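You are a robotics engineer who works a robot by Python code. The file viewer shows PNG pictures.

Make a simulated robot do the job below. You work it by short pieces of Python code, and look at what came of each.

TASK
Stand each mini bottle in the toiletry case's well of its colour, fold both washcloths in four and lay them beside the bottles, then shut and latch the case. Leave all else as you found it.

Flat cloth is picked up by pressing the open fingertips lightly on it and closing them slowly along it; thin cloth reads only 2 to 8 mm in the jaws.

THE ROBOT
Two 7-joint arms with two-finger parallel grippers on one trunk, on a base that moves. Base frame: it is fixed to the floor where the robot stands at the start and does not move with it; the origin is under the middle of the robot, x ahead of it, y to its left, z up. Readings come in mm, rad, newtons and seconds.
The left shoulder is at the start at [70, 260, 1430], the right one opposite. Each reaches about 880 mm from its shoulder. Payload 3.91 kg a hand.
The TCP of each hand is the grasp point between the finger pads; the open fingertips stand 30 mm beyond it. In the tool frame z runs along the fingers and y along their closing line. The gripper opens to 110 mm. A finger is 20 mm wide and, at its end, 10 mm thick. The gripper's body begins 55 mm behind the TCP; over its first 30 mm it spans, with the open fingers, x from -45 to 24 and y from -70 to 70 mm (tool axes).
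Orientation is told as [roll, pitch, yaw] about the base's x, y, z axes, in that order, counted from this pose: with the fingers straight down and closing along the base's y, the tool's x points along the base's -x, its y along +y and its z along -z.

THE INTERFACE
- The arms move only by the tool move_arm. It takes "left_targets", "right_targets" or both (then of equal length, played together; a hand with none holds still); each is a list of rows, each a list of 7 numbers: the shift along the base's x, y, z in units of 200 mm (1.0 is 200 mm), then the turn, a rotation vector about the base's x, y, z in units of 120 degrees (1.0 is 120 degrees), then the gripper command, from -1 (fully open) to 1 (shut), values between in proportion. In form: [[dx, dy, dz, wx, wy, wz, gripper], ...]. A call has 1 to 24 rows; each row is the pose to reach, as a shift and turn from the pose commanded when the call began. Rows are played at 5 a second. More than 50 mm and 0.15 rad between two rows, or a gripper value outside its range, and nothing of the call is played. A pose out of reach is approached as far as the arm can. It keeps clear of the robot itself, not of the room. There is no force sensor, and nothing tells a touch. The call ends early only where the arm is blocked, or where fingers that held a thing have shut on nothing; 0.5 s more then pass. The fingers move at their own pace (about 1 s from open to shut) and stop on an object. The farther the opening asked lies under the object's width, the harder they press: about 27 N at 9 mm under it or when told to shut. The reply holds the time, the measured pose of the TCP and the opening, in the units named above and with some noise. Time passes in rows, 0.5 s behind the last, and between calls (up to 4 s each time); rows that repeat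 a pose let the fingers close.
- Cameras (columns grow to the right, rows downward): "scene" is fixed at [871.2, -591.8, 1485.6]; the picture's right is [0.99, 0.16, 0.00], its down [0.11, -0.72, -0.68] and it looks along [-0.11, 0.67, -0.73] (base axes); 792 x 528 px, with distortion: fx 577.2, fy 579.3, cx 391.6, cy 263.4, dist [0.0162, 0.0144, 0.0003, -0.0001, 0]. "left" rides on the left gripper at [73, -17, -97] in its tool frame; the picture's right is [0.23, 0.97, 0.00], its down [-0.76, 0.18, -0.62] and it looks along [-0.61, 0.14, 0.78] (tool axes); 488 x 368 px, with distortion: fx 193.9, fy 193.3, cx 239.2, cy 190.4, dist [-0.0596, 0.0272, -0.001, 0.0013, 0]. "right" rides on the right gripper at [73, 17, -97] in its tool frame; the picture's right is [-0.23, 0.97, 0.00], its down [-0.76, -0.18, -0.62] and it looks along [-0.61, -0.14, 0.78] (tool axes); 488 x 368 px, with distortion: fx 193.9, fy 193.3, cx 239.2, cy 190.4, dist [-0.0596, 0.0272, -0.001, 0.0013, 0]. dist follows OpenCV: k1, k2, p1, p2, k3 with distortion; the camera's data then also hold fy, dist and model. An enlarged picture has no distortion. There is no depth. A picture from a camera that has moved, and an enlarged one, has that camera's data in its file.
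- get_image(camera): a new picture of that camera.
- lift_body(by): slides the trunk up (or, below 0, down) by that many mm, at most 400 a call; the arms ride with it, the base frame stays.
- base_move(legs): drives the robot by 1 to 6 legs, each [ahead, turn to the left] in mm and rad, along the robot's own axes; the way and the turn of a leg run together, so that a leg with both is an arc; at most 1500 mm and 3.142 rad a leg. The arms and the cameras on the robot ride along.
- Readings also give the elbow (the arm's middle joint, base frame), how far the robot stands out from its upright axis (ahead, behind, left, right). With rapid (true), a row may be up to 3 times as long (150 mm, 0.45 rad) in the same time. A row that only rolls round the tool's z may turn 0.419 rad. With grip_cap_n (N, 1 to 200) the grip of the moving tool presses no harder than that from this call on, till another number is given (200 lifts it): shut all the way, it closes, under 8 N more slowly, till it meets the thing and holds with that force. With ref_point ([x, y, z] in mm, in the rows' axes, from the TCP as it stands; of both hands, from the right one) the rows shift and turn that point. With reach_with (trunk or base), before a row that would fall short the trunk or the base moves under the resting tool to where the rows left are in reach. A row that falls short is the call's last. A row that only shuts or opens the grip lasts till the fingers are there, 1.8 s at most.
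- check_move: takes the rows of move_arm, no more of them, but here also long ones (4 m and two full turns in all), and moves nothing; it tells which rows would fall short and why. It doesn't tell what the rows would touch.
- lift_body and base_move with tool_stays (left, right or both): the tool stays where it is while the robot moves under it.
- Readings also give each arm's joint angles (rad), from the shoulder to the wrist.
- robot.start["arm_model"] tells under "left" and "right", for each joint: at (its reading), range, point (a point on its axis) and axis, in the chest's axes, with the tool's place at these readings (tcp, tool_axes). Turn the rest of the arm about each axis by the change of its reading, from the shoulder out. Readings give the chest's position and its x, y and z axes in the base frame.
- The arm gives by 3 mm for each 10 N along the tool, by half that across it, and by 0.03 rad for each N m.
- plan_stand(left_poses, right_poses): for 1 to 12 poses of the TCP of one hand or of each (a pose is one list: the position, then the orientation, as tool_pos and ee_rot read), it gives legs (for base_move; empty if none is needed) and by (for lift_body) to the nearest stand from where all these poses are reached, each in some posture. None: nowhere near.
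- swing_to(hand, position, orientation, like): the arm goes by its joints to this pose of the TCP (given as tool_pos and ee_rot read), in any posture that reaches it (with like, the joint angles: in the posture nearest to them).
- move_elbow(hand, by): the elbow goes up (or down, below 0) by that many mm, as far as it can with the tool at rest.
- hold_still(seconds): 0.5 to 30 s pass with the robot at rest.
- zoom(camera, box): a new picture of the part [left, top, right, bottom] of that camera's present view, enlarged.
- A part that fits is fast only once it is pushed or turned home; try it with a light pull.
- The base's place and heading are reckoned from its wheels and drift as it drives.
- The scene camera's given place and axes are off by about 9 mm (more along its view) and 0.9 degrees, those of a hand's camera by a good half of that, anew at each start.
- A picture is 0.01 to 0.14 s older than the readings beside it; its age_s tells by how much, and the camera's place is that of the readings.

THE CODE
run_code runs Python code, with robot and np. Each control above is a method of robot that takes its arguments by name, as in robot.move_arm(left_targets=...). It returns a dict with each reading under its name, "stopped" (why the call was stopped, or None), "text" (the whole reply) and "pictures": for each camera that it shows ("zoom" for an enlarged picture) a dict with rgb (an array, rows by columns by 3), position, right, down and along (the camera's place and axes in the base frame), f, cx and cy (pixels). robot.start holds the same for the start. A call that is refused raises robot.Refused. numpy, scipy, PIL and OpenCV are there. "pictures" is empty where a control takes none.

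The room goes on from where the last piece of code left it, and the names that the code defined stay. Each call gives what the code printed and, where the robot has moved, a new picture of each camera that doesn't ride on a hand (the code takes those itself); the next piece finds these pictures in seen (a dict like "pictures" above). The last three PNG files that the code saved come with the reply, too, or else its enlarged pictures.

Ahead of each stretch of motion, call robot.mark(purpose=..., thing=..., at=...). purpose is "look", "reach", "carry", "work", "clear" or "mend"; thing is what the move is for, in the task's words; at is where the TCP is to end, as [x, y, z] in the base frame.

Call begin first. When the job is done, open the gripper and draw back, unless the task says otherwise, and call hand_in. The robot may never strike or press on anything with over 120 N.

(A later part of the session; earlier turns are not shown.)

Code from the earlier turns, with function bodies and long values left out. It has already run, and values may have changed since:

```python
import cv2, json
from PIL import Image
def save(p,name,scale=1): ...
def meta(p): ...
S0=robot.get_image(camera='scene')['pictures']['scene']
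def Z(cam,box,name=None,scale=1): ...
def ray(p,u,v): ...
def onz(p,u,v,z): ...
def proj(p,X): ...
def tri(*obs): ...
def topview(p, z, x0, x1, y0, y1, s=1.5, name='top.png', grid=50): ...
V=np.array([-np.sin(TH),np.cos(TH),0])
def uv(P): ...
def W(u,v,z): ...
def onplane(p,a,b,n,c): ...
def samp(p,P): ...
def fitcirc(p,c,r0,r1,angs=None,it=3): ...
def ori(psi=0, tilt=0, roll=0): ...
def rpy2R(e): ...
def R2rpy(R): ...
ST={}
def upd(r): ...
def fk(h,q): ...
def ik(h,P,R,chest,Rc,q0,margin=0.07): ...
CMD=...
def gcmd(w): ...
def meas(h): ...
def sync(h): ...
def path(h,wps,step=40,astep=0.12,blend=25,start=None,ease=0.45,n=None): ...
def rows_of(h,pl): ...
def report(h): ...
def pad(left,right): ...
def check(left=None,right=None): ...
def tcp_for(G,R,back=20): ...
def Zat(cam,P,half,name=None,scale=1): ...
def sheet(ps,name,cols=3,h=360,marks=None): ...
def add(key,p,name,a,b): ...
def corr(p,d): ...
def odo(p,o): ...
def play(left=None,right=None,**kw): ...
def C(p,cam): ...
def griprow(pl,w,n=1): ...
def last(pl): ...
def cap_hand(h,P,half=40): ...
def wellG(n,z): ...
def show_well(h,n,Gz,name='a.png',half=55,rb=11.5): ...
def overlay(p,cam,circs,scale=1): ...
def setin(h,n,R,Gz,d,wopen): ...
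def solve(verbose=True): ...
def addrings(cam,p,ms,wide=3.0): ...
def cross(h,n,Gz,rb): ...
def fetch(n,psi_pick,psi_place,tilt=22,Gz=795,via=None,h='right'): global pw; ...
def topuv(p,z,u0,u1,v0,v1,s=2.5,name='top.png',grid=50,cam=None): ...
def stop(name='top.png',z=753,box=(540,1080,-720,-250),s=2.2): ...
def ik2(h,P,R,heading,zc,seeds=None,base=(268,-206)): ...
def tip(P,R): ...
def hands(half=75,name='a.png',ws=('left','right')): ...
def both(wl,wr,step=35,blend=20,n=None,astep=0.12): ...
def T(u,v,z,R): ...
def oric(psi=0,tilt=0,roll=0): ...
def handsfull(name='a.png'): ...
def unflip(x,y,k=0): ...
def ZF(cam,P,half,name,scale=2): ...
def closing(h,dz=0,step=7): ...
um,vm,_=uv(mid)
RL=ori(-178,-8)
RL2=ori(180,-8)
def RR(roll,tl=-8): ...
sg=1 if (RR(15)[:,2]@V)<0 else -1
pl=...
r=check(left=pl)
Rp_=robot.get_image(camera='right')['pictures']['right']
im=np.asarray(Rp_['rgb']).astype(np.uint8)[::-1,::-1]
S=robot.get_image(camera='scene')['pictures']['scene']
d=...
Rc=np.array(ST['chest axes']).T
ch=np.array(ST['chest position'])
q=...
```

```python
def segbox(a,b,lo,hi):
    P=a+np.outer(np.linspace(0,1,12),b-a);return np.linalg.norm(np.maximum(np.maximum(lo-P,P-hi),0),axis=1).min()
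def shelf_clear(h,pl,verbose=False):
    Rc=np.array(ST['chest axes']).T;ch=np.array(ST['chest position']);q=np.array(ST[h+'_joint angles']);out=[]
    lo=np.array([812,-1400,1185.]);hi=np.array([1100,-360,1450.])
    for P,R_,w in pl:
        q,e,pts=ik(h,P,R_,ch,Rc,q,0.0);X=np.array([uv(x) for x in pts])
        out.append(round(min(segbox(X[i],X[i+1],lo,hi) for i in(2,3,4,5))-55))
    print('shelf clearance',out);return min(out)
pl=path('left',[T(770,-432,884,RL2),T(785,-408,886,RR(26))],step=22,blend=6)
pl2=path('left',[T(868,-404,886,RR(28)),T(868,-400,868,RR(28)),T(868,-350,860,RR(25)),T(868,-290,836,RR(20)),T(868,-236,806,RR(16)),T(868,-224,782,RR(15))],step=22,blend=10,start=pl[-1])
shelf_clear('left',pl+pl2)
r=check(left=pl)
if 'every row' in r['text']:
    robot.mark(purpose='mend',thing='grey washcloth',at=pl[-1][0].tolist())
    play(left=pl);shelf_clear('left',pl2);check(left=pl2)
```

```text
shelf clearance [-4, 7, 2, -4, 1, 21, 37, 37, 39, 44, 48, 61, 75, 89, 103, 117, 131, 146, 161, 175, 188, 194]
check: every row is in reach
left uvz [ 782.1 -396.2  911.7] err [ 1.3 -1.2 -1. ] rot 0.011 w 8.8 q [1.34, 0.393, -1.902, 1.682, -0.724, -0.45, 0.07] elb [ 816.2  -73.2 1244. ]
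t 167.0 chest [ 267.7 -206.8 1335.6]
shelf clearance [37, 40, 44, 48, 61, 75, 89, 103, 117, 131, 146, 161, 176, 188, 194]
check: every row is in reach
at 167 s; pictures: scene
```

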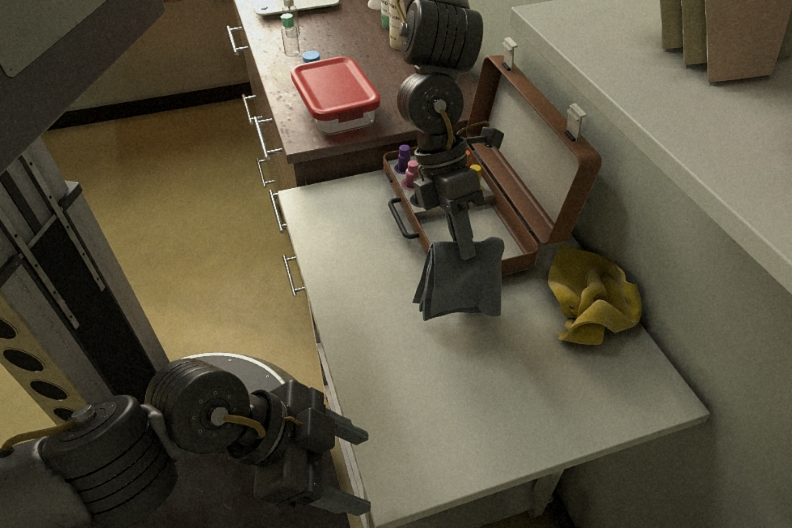

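```python
robot.mark(purpose='carry',thing='grey washcloth',at=pl2[-1][0].tolist())
play(left=pl2)
p1=ZF('scene',W(868,-290,780),70,'b.png',1.5);hands(130,ws=('left',));
```

```text
left uvz [ 865.7 -215.9  809.6] err [ 1.9  0.4 -1.1] rot 0.007 w 8.8 q [1.237, 0.653, -2.061, 1.506, -0.562, -0.284, -0.297] elb [ 811.9   31.  1218. ]
t 170.7 chest [ 268.2 -205.9 1335.4]
at 171 s; pictures: scene, b.png, a.png
```

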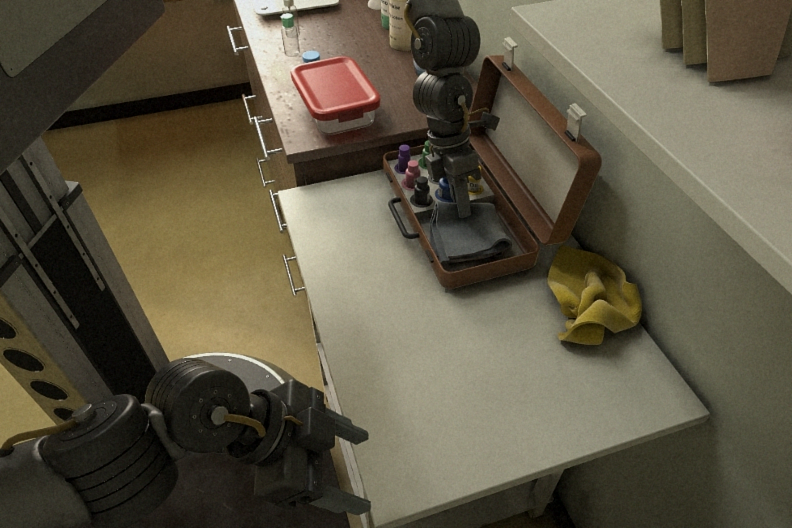

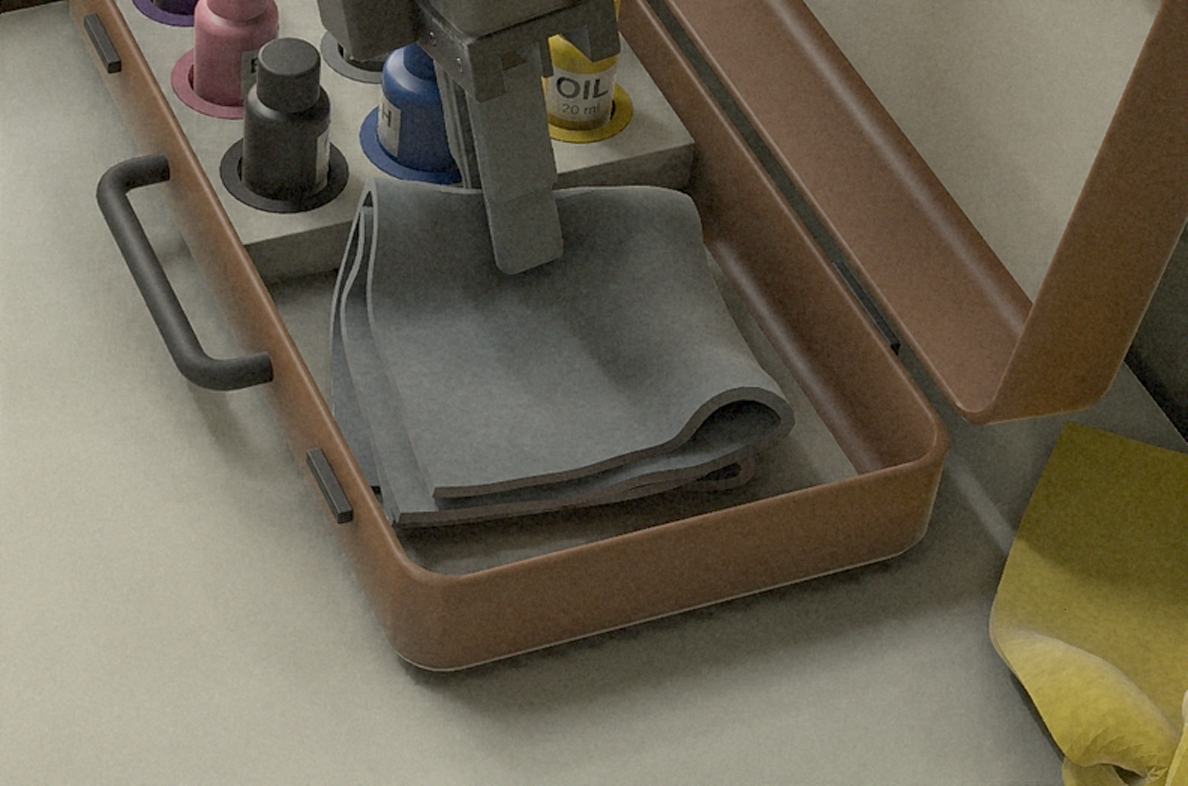

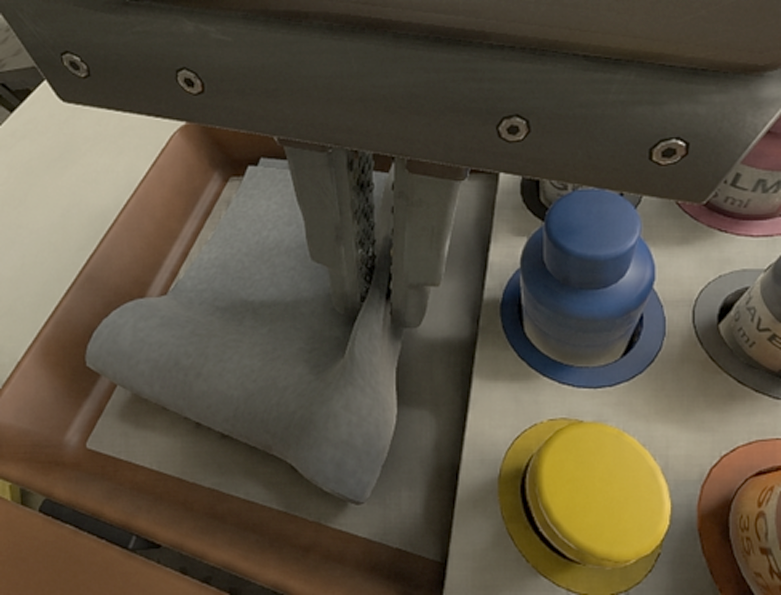

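```python
robot.mark(purpose='clear',thing='grey washcloth',at=T(840,-240,870,RR(15))[0].tolist())
pl=path('left',[T(868,-225,778,RR(15))+(28,)],n=3,ease=0);pl+=[pl[-1]]
pl+=path('left',[T(868,-225,835,RR(15)),T(835,-250,880,oric(-165,-4,15))+(46,)],start=pl[-1],step=28,blend=12)
r=check(left=pl)
if 'every row' in r['text']:
    play(left=pl)
    p1=ZF('scene',W(868,-290,780),70,'b.png',1.5);hands(160,ws=('left',));
```

```text
check: every row is in reach
left uvz [ 832.6 -242.9  908.2] err [ 1.6  0.2 -0.7] rot 0.006 w 46.1 q [1.405, 0.665, -1.967, 1.798, -0.862, -0.367, 0.22] elb [ 825.7   27.4 1272. ]
t 173.1 chest [ 268.  -205.9 1336.2]
at 173 s; pictures: scene, b.png, a.png
```

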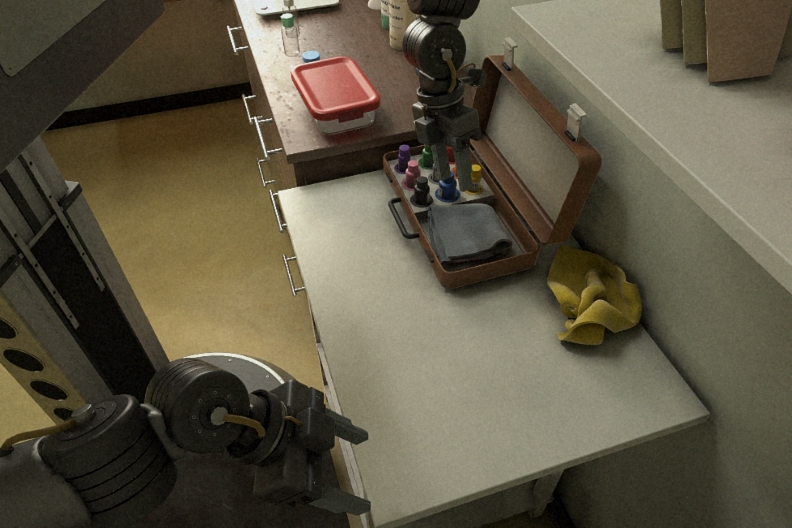

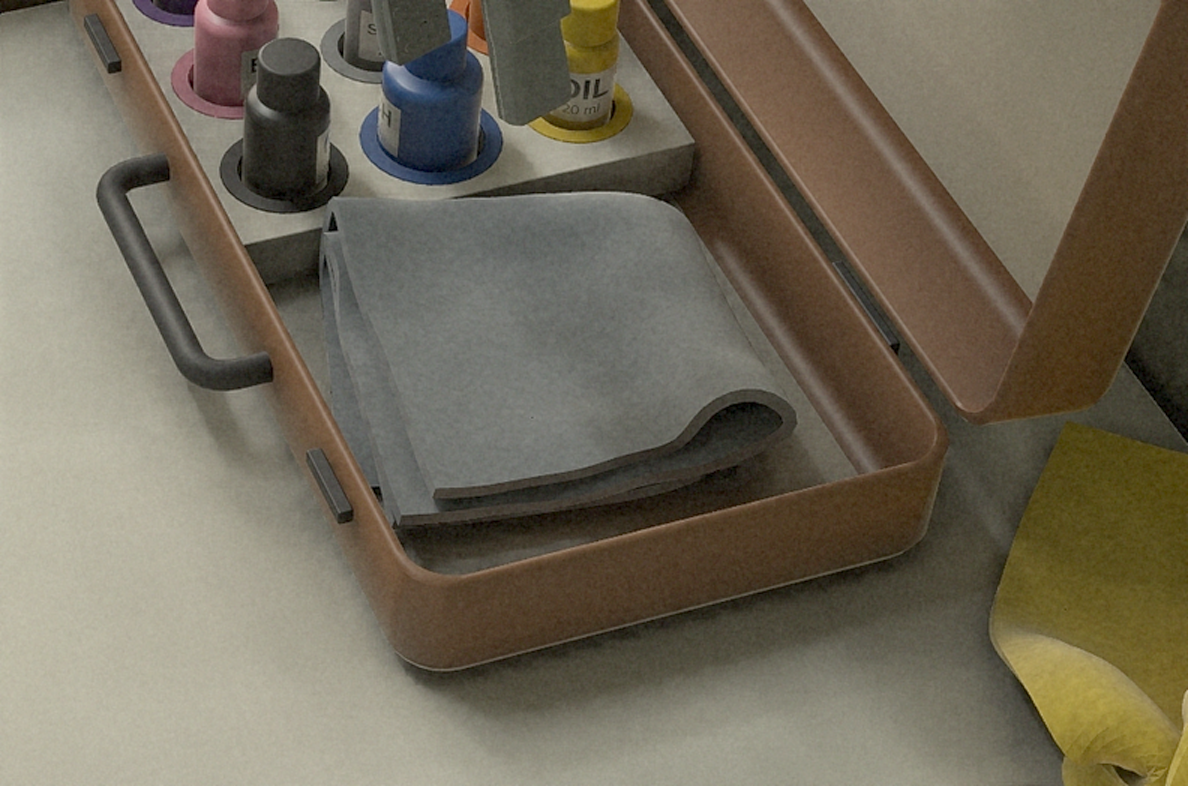

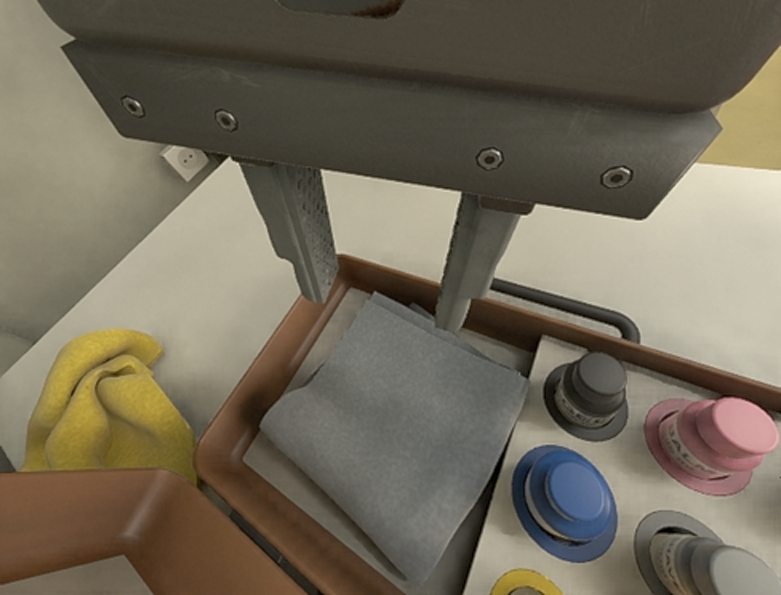

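```python
yl=ZF('left',W(975,-470,775),55,'a.png',2);yr=ZF('right',W(965,-470,775),31,'b.png',2);ys=ZF('scene',W(975,-470,775),50,'c.png',2)
```

```text
at 173 s; pictures: a.png, b.png, c.png
```

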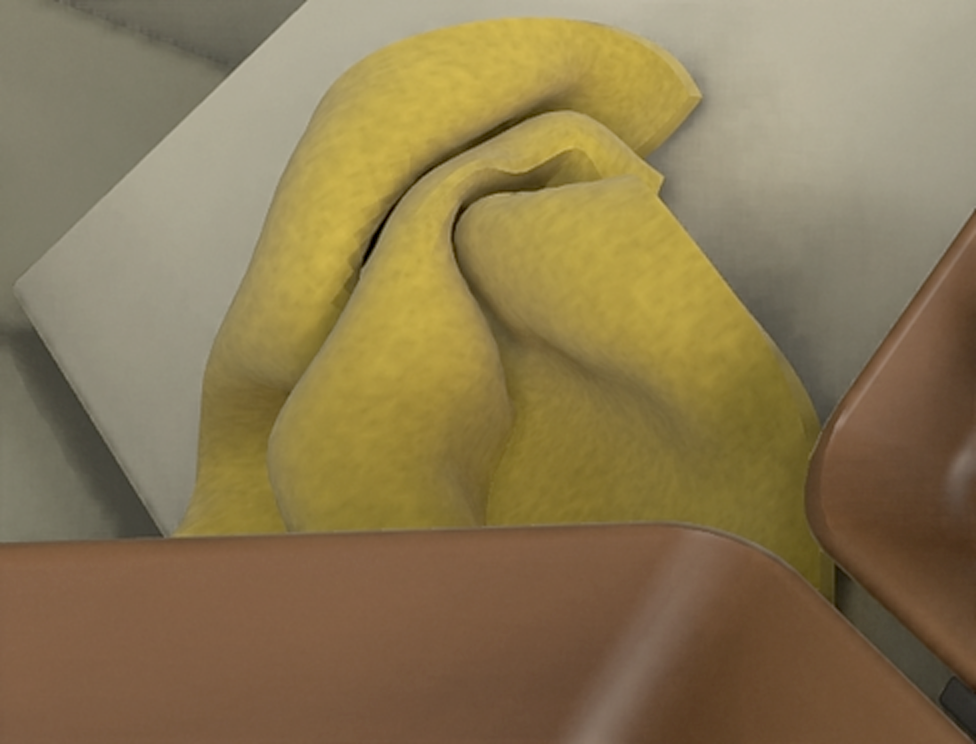

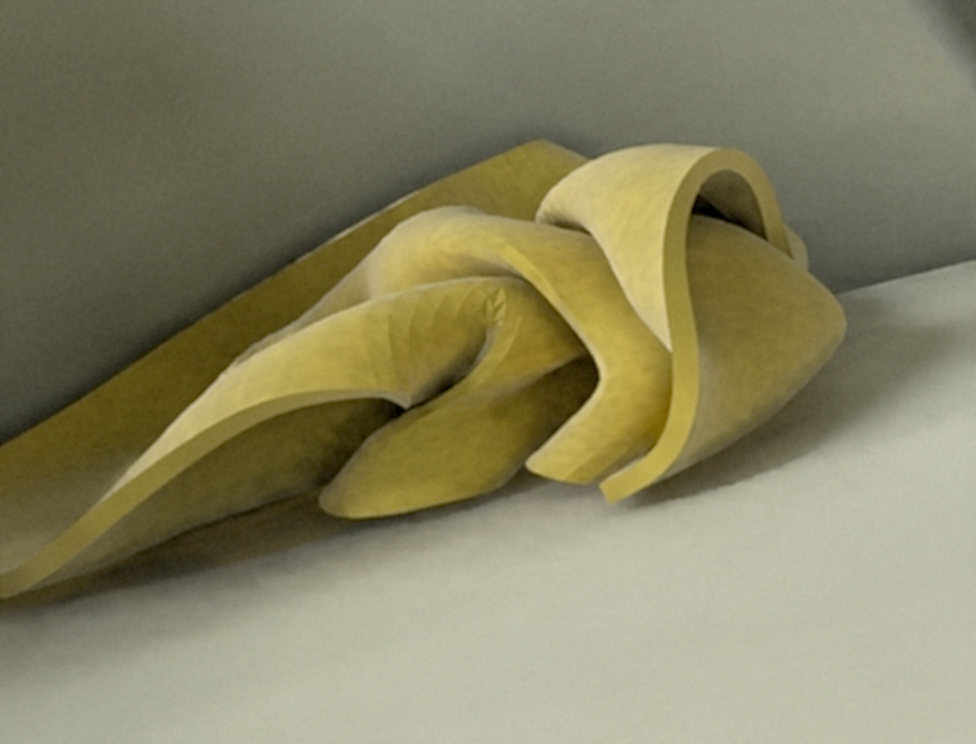

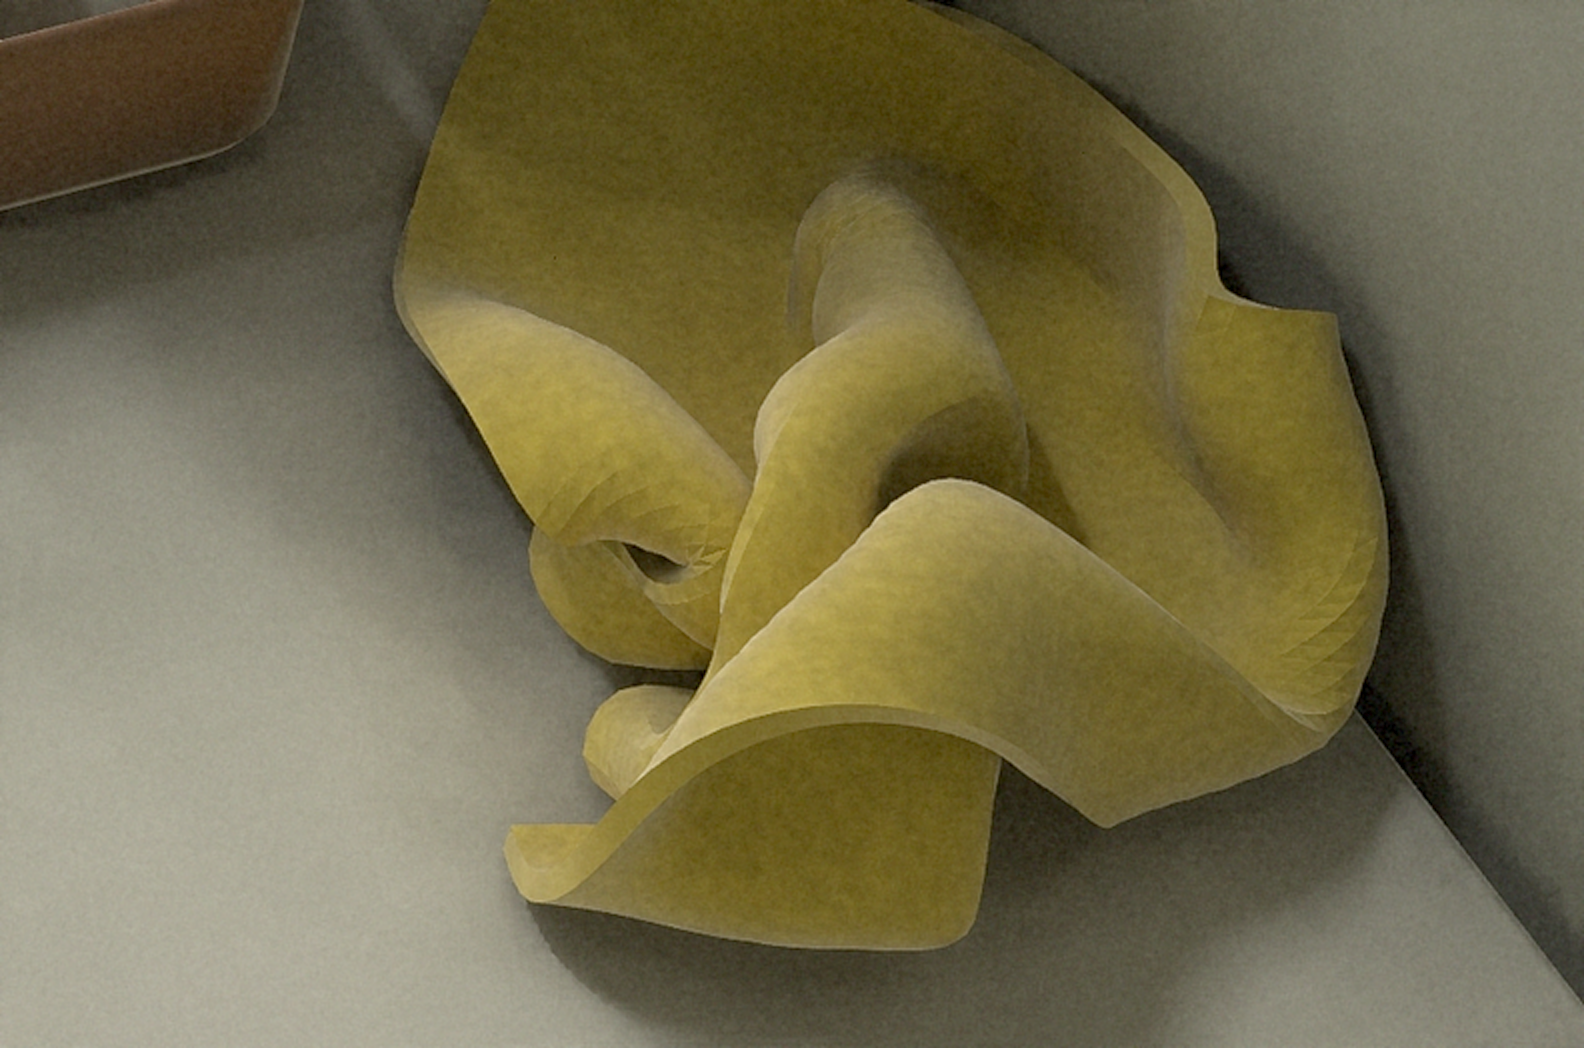

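```python
def uf(p,x,y,s=2): H,Wd=p['rgb'].shape[:2];return (Wd-1-(x-0.5)/s,H-1-(y-0.5)/s)
cl,cr_,cs_=C(yl,'left'),C(yr,'right'),C(ys,'scene')
def t3(l=None,r=None,s=None):
    o=[]
    if l:o.append((cl,*uf(yl,*l)))
    if r:o.append((cr_,*uf(yr,*r)))
    if s:o.append((cs_,s[0]/2,s[1]/2))
    X,e=tri(*o);return uv(X),e
print('corner',t3((697,95),(604,494),(510,835)))
print('bend',t3(None,(672,462),(535,895)))
print('lobe',t3((660,180),(527,465),(590,740)))
print('archtop',t3(None,(722,155),(850,710)))
print('arch mid',t3(None,(680,340),(650,790)))
print('rightbulge',t3(None,(846,322),(965,935)))
print('back',t3(None,(795,262),(1108,825)))
print('wall corner',t3(None,(540,142),(1337,313)))
for hh,P_,R_ in [('left',W(925,-505,765),ori(-20,40)),('left',W(925,-505,765),ori(-30,45)),('right',W(925,-505,765),ori(0,50)),('right',W(925,-505,765),ori(0,60))]:
    for zc in(1335,1270): print(hh,zc,ik2(hh,tip(P_,R_),R_,-28.5,zc))
```

```text
corner (array([ 915.4, -496.6,  754.3]), [1.0, 0.8, 1.0])
bend (array([ 911.9, -509.6,  758.4]), [0.6, 0.6])
lobe (array([ 934.4, -483.7,  757.1]), [1.2, 3.2, 3.3])
archtop (array([ 939.1, -526.9,  810.8]), [0.6, 0.6])
arch mid (array([ 924.4, -512.7,  779.4]), [1.3, 1.3])
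rightbulge (array([ 963.5, -538.5,  763.8]), [0.5, 0.5])
back (array([ 988.1, -530.9,  773.2]), [2.6, 2.6])
wall corner (array([1052.1, -477.8,  802.7]), [2.1, 2.1])
left 1335 (6, [0.9, -0.1, -1.3, 0.5, -0.1, -0.7, 1.5])
left 1270 (0, [0.9, -0.0, -1.2, 0.8, -0.3, -1.0, 1.5])
left 1335 (0, [0.8, -0.1, -1.4, 0.6, -0.0, -0.6, 1.4])
left 1270 (0, [0.9, 0.1, -1.3, 1.0, -0.2, -0.9, 1.4])
right 1335 (16, [0.9, -0.1, -1.5, 0.5, -0.1, -0.2, 1.2])
right 1270 (0, [0.9, -0.0, -1.4, 0.8, -0.2, -0.4, 1.2])
right 1335 (18, [0.8, -0.1, -1.6, 0.4, 0.2, -0.1, 1.2])
right 1270 (0, [0.8, 0.0, -1.4, 0.8, 0.1, -0.3, 1.1])
at 173 s; pictures: none, as the robot has not moved
```

```python
Ry=ori(-30,45);Py=W(927,-520,763);d=Ry[:,2]
pl=path('left',[T(790,-330,865,oric(-100,20,6)),(tip(Py-75*d,Ry),Ry,30),(tip(Py-42*d,Ry),Ry,30)],step=35,astep=0.145,blend=15)
pl2=path('left',[(tip(Py,Ry),Ry,30)],start=pl[-1],step=18)
shelf_clear('left',pl+pl2);r=check(left=pl+pl2)
if 'every row' in r['text']:
    robot.mark(purpose='reach',thing='yellow washcloth',at=pl2[-1][0].tolist())
    play(left=pl)
    def fingers(P,R_,w):
        return np.array([P+R_[:,0]*x+R_[:,1]*s*y+R_[:,2]*z for s in(-1,1) for y in(w/2,w/2+10) for x in(-8,8) for z in(30,20,10)])
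    def showpts(cam,P,half,pts,name,scale=2):
        p=Zat(cam,P,half);pc=C(p,cam);im=cv2.resize(np.asarray(p['rgb']).astype(np.uint8),None,fx=scale,fy=scale,interpolation=cv2.INTER_CUBIC)
        im=(255*(im/255.)**0.7).astype(np.uint8)
        for q in proj(pc,pts): cv2.circle(im,(int(q[0]*scale+scale/2),int(q[1]*scale+scale/2)),3,(255,0,255),-1)
        Image.fromarray(im[::-1,::-1] if cam!='scene' else im).save(name);return p
    F=fingers(pl2[-1][0],Ry,30)
    yl=showpts('left',Py,60,F,'a.png');yr=showpts('right',Py,31,F,'b.png')
```

```text
shelf clearance [119, 113, 107, 103, 99, 95, 92, 89, 88, 87, 87, 87, 89, 94, 100, 108, 115, 120, 122, 123, 124, 126, 129]
check: every row is in reach
left uvz [ 884.6 -494.7  812.9] err [ 1.7 -0.2 -1. ] rot 0.009 w 29.2 q [0.925, 0.045, -1.618, 0.864, -0.185, -0.784, 1.728] elb [ 712.8 -166.5 1106. ]
t 177.6 chest [ 268.  -206.3 1335.4]
at 178 s; pictures: scene, a.png, b.png
```

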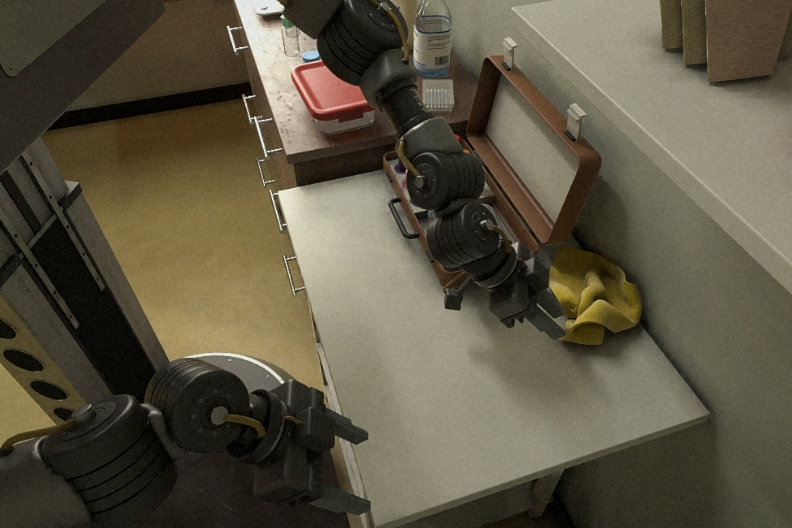

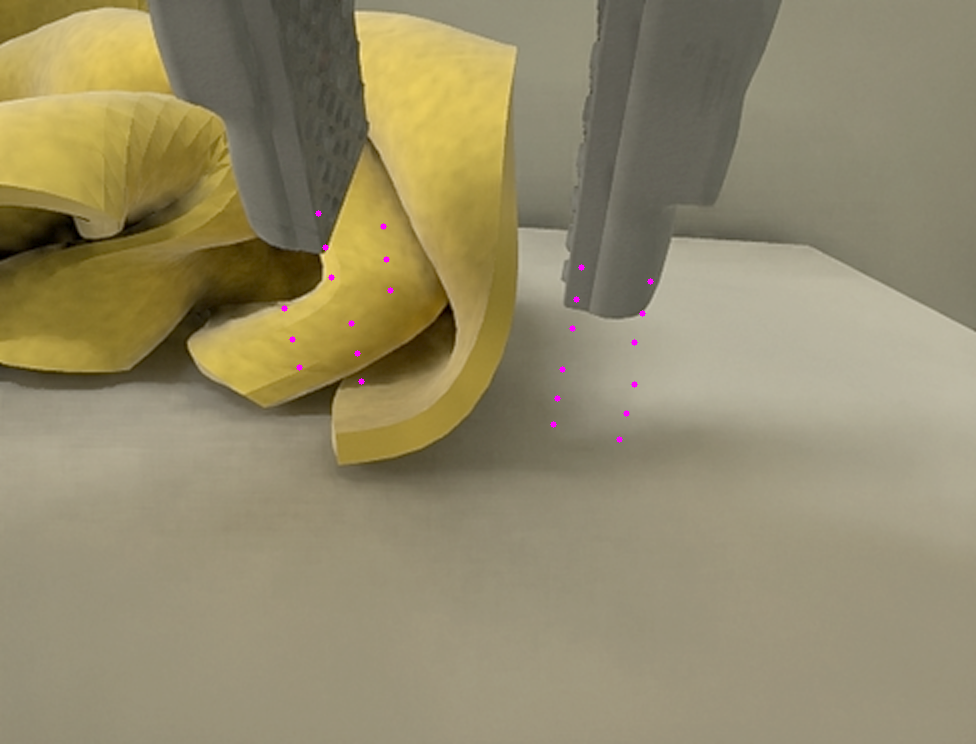

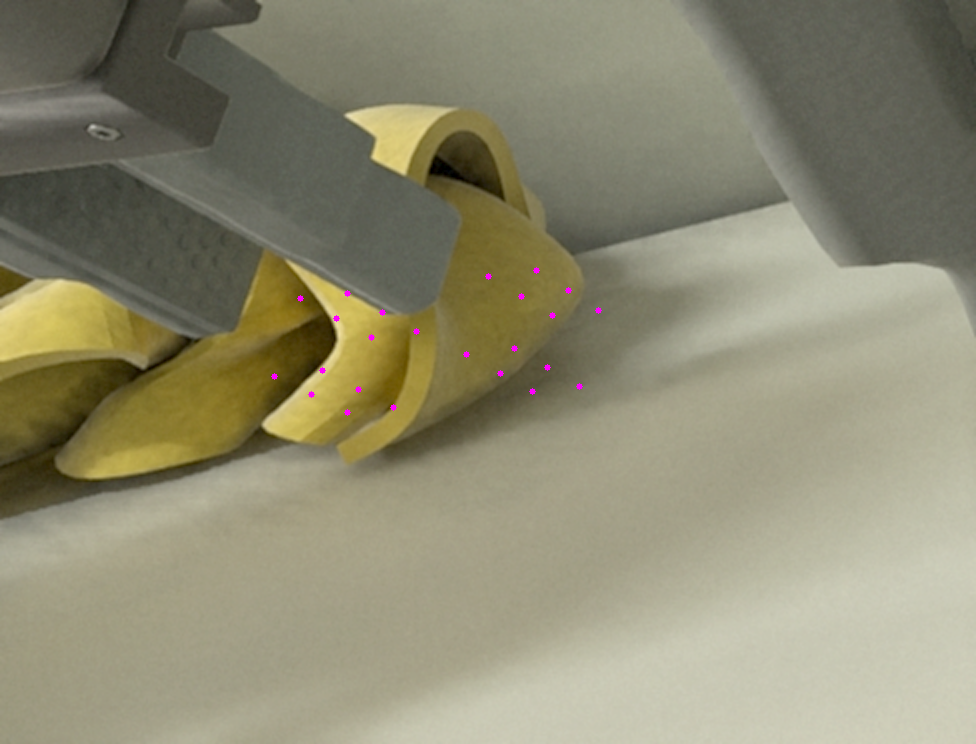

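```python
Py=W(922.5,-517.5,764)
pl2=path('left',[(tip(Py,Ry),Ry,25)],step=16)
play(left=griprow(pl2,0))
ZF('left',Py,55,'a.png');ZF('right',Py,31,'b.png');
```

```text
left uvz [ 905.6 -507.1  784.4] err [ 1.5 -0.2 -0.8] rot 0.01 w 2.9 q [0.899, -0.136, -1.62, 0.415, -0.131, -0.524, 1.662] elb [ 668.2 -221.3 1104. ]
t 179.5 chest [ 268.1 -206.1 1335.4]
at 180 s; pictures: scene, a.png, b.png
```

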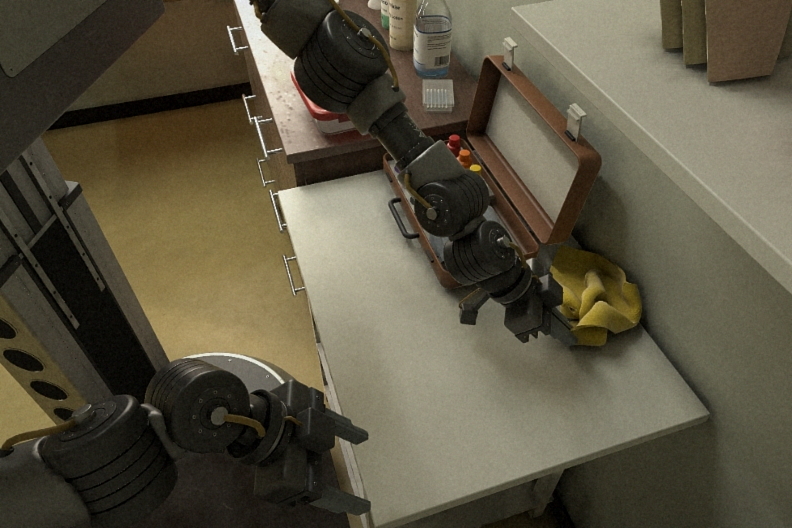

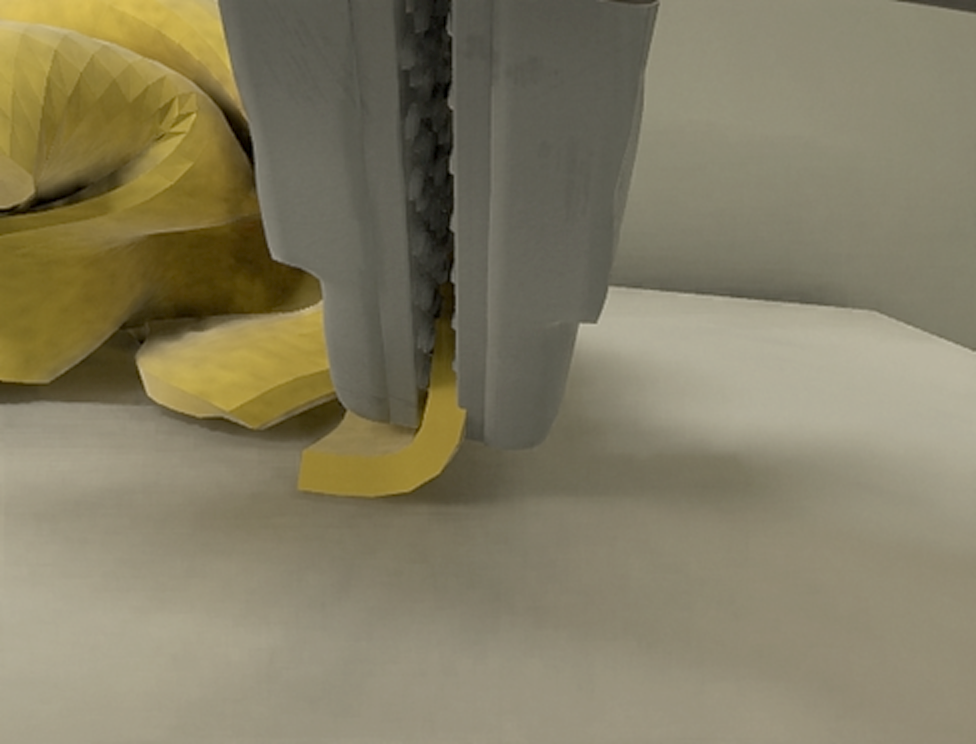

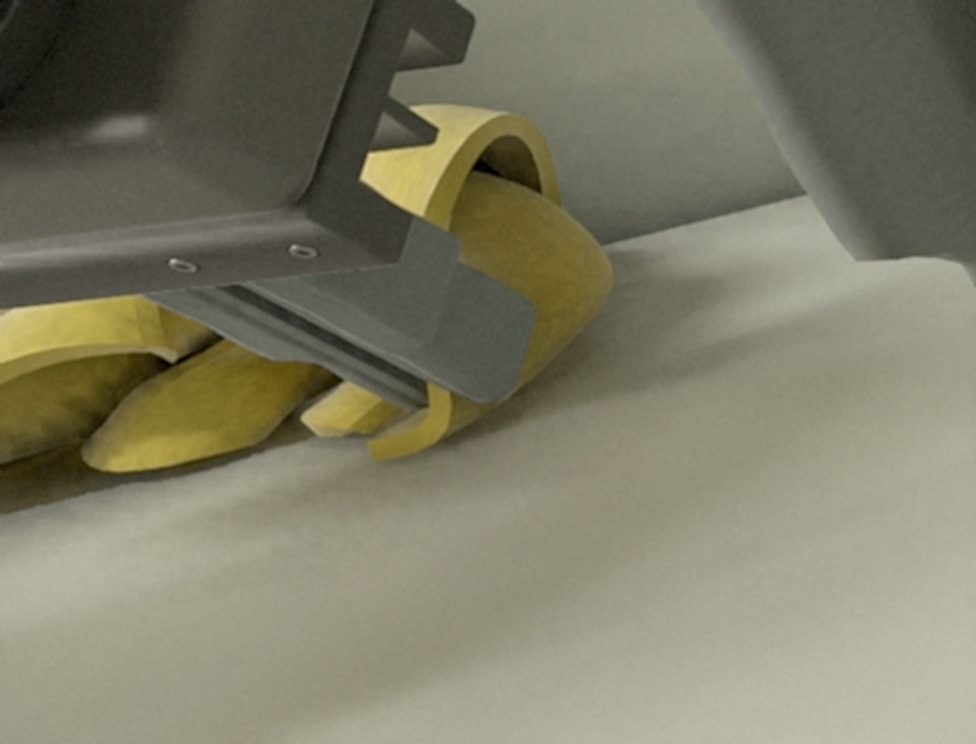

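```python
pl=path('left',[T(860,-525,800,ori(-35,43)),T(740,-520,880,ori(-55,32)),T(670,-440,985,oric(-85,15,5))],step=32,astep=0.14,blend=25)
shelf_clear('left',pl);r=check(left=pl)
if 'every row' in r['text']:
    robot.mark(purpose='work',thing='yellow washcloth',at=pl[-1][0].tolist())
    play(left=pl)
    ys=ZF('scene',W(700,-480,850),110,'b.png',1.5);handsfull()
```

```text
shelf clearance [127, 123, 116, 103, 89, 76, 63, 50, 41, 45, 51, 57, 60]
check: every row is in reach
left uvz [ 668.6 -432.9 1013. ] err [ 1.8 -0.4 -0.9] rot 0.004 w 2.7 q [1.415, 0.099, -1.6, 1.85, -1.428, -0.407, 2.285] elb [ 786.  -183.5 1276. ]
t 182.7 chest [ 268.2 -206.3 1335.9]
at 184 s; pictures: scene, b.png, a.png
```

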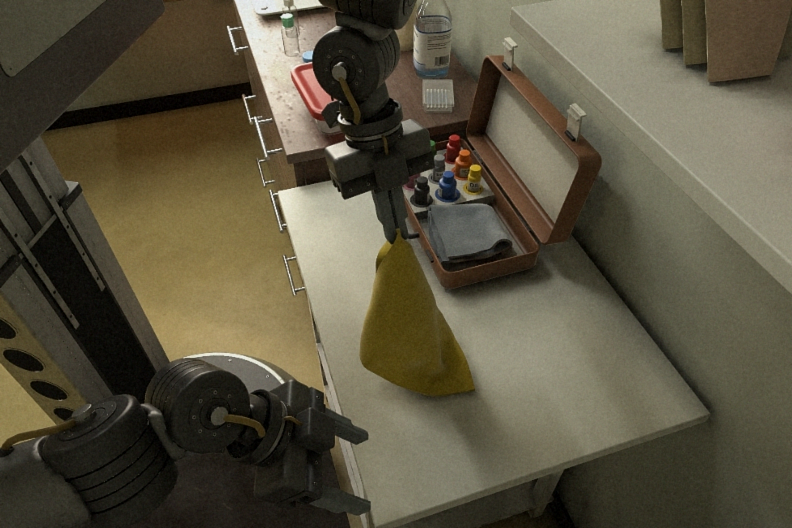

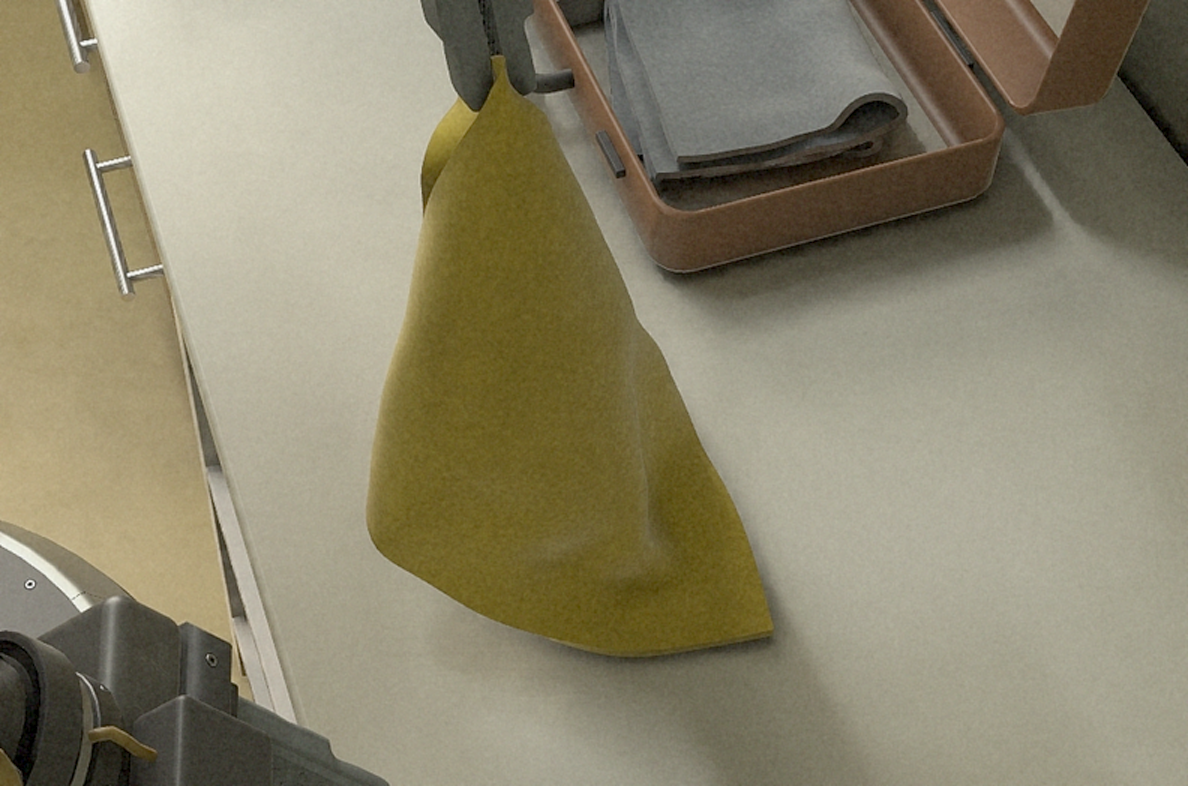

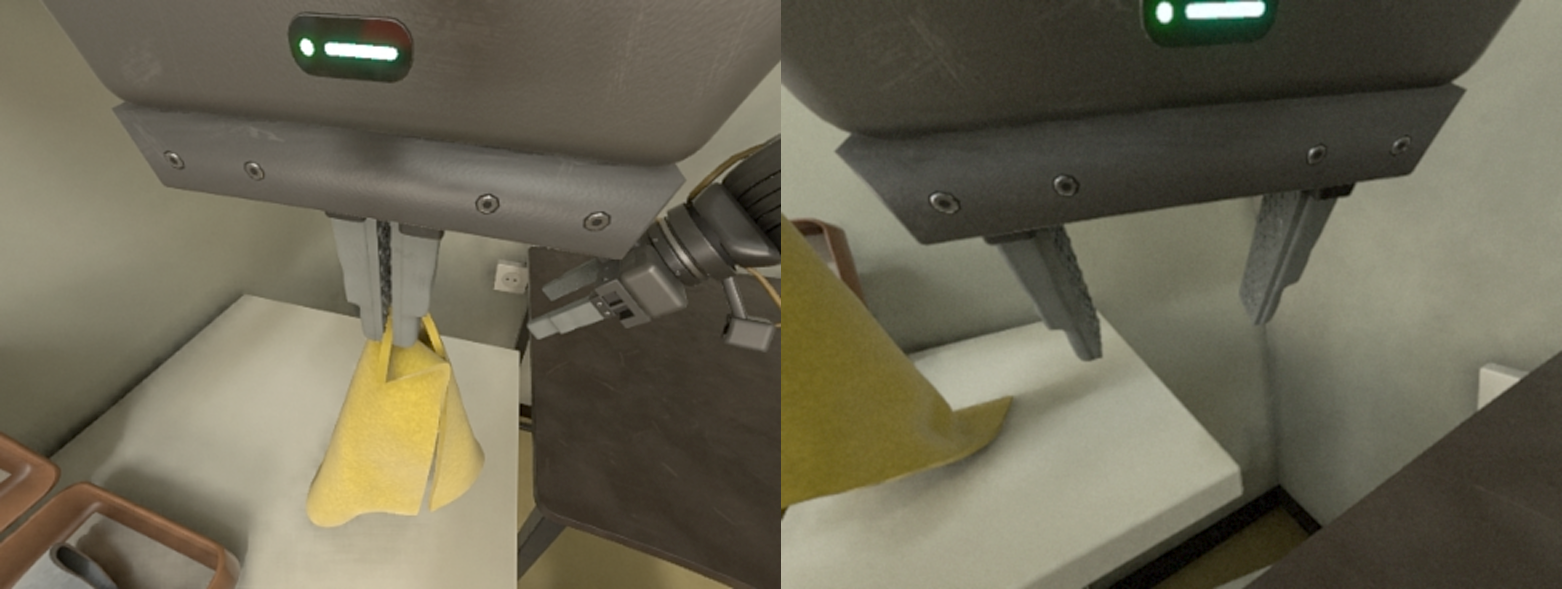

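```python
yl=ZF('left',W(665,-440,830),75,'a.png',2.4);yr=ZF('right',W(660,-440,800),70,'b.png',2)
```

```text
at 185 s; pictures: a.png, b.png
```

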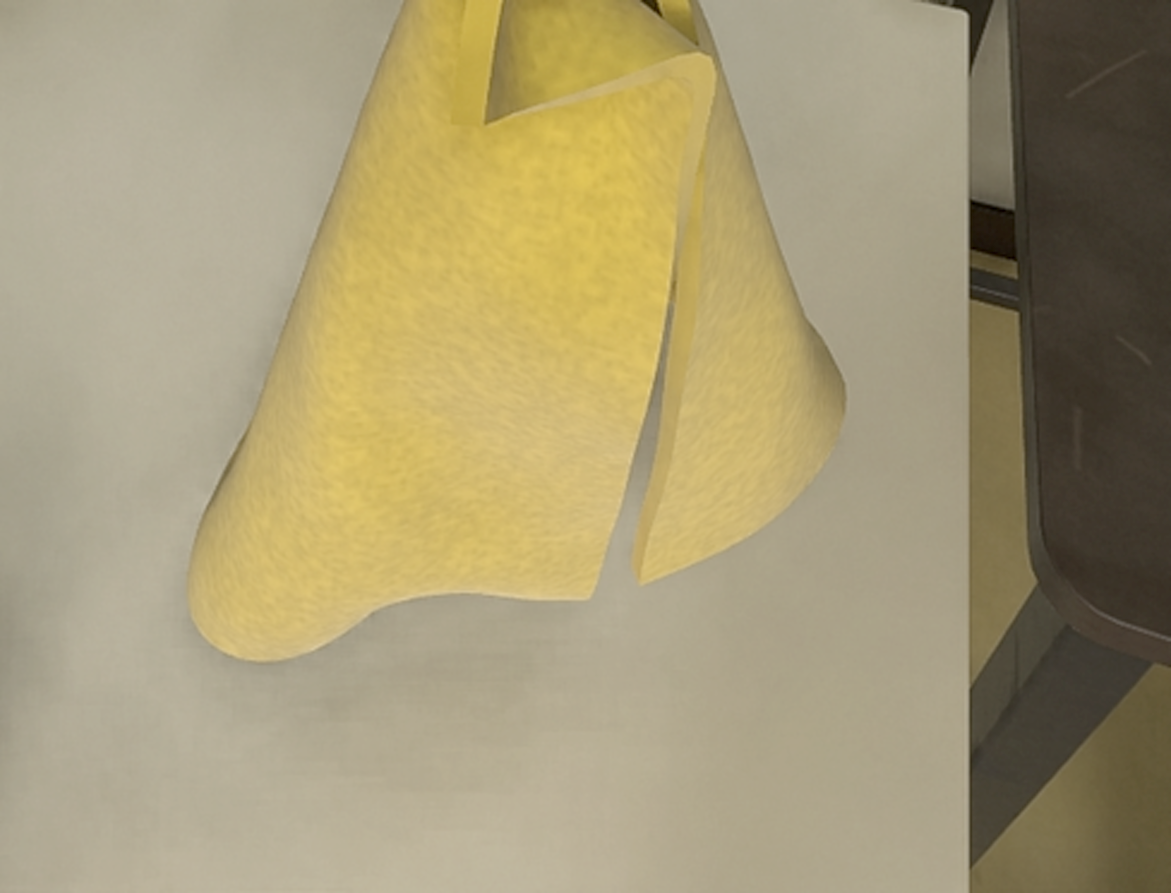

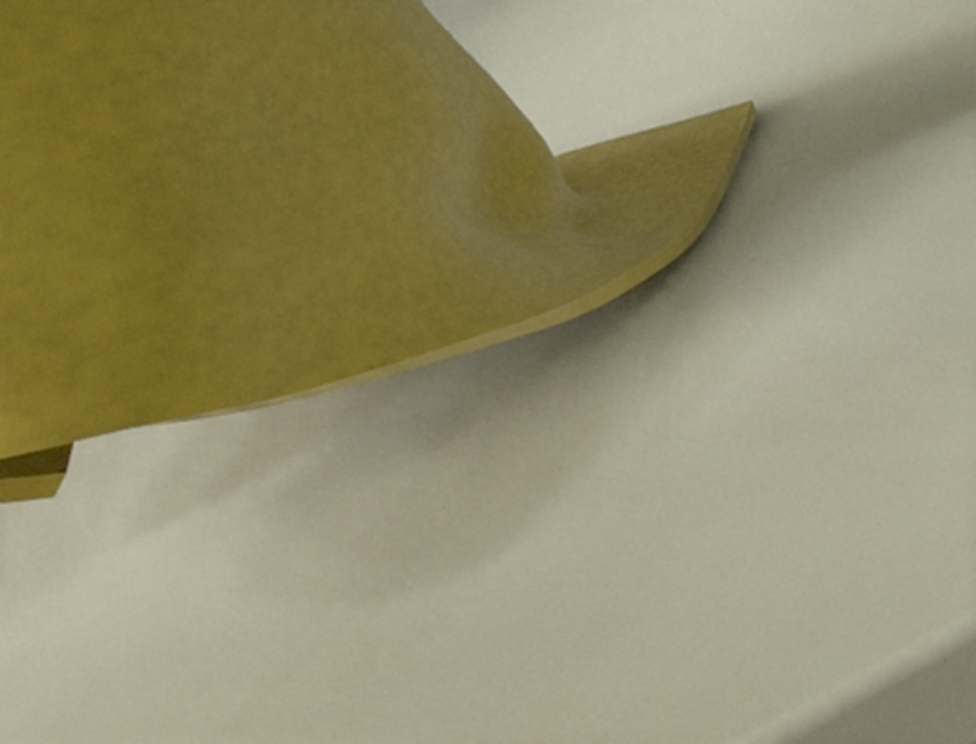

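```python
robot.mark(purpose='work',thing='yellow washcloth',at=(CMD['left']['P']+[0,0,92]).tolist())
r=upd(robot.lift_body(by=92));sync('left');sync('right');report('left');report('right');print(uv(ST['chest position']))
handsfull();ys=ZF('scene',W(670,-450,920),120,'b.png',1.5);yl=ZF('left',W(665,-440,900),75,'c.png',2)
```

```text
left uvz [ 668.7 -433.1 1104.7] err [0. 0. 0.] rot 0.0 w 2.7 q [1.417, 0.101, -1.6, 1.852, -1.426, -0.405, 2.283] elb [ 786.  -183.5 1368. ]
right uvz [ 541.3 -644.7  964.3] err [0. 0. 0.] rot 0.0 w 68.6 q [-0.042, 0.602, -0.398, 2.056, -0.475, -1.005, 0.944] elb [ 120.9 -654.5 1108. ]
[ 268.4 -206.6 1427.2]
at 189 s; pictures: scene, a.png, b.png, c.png
```

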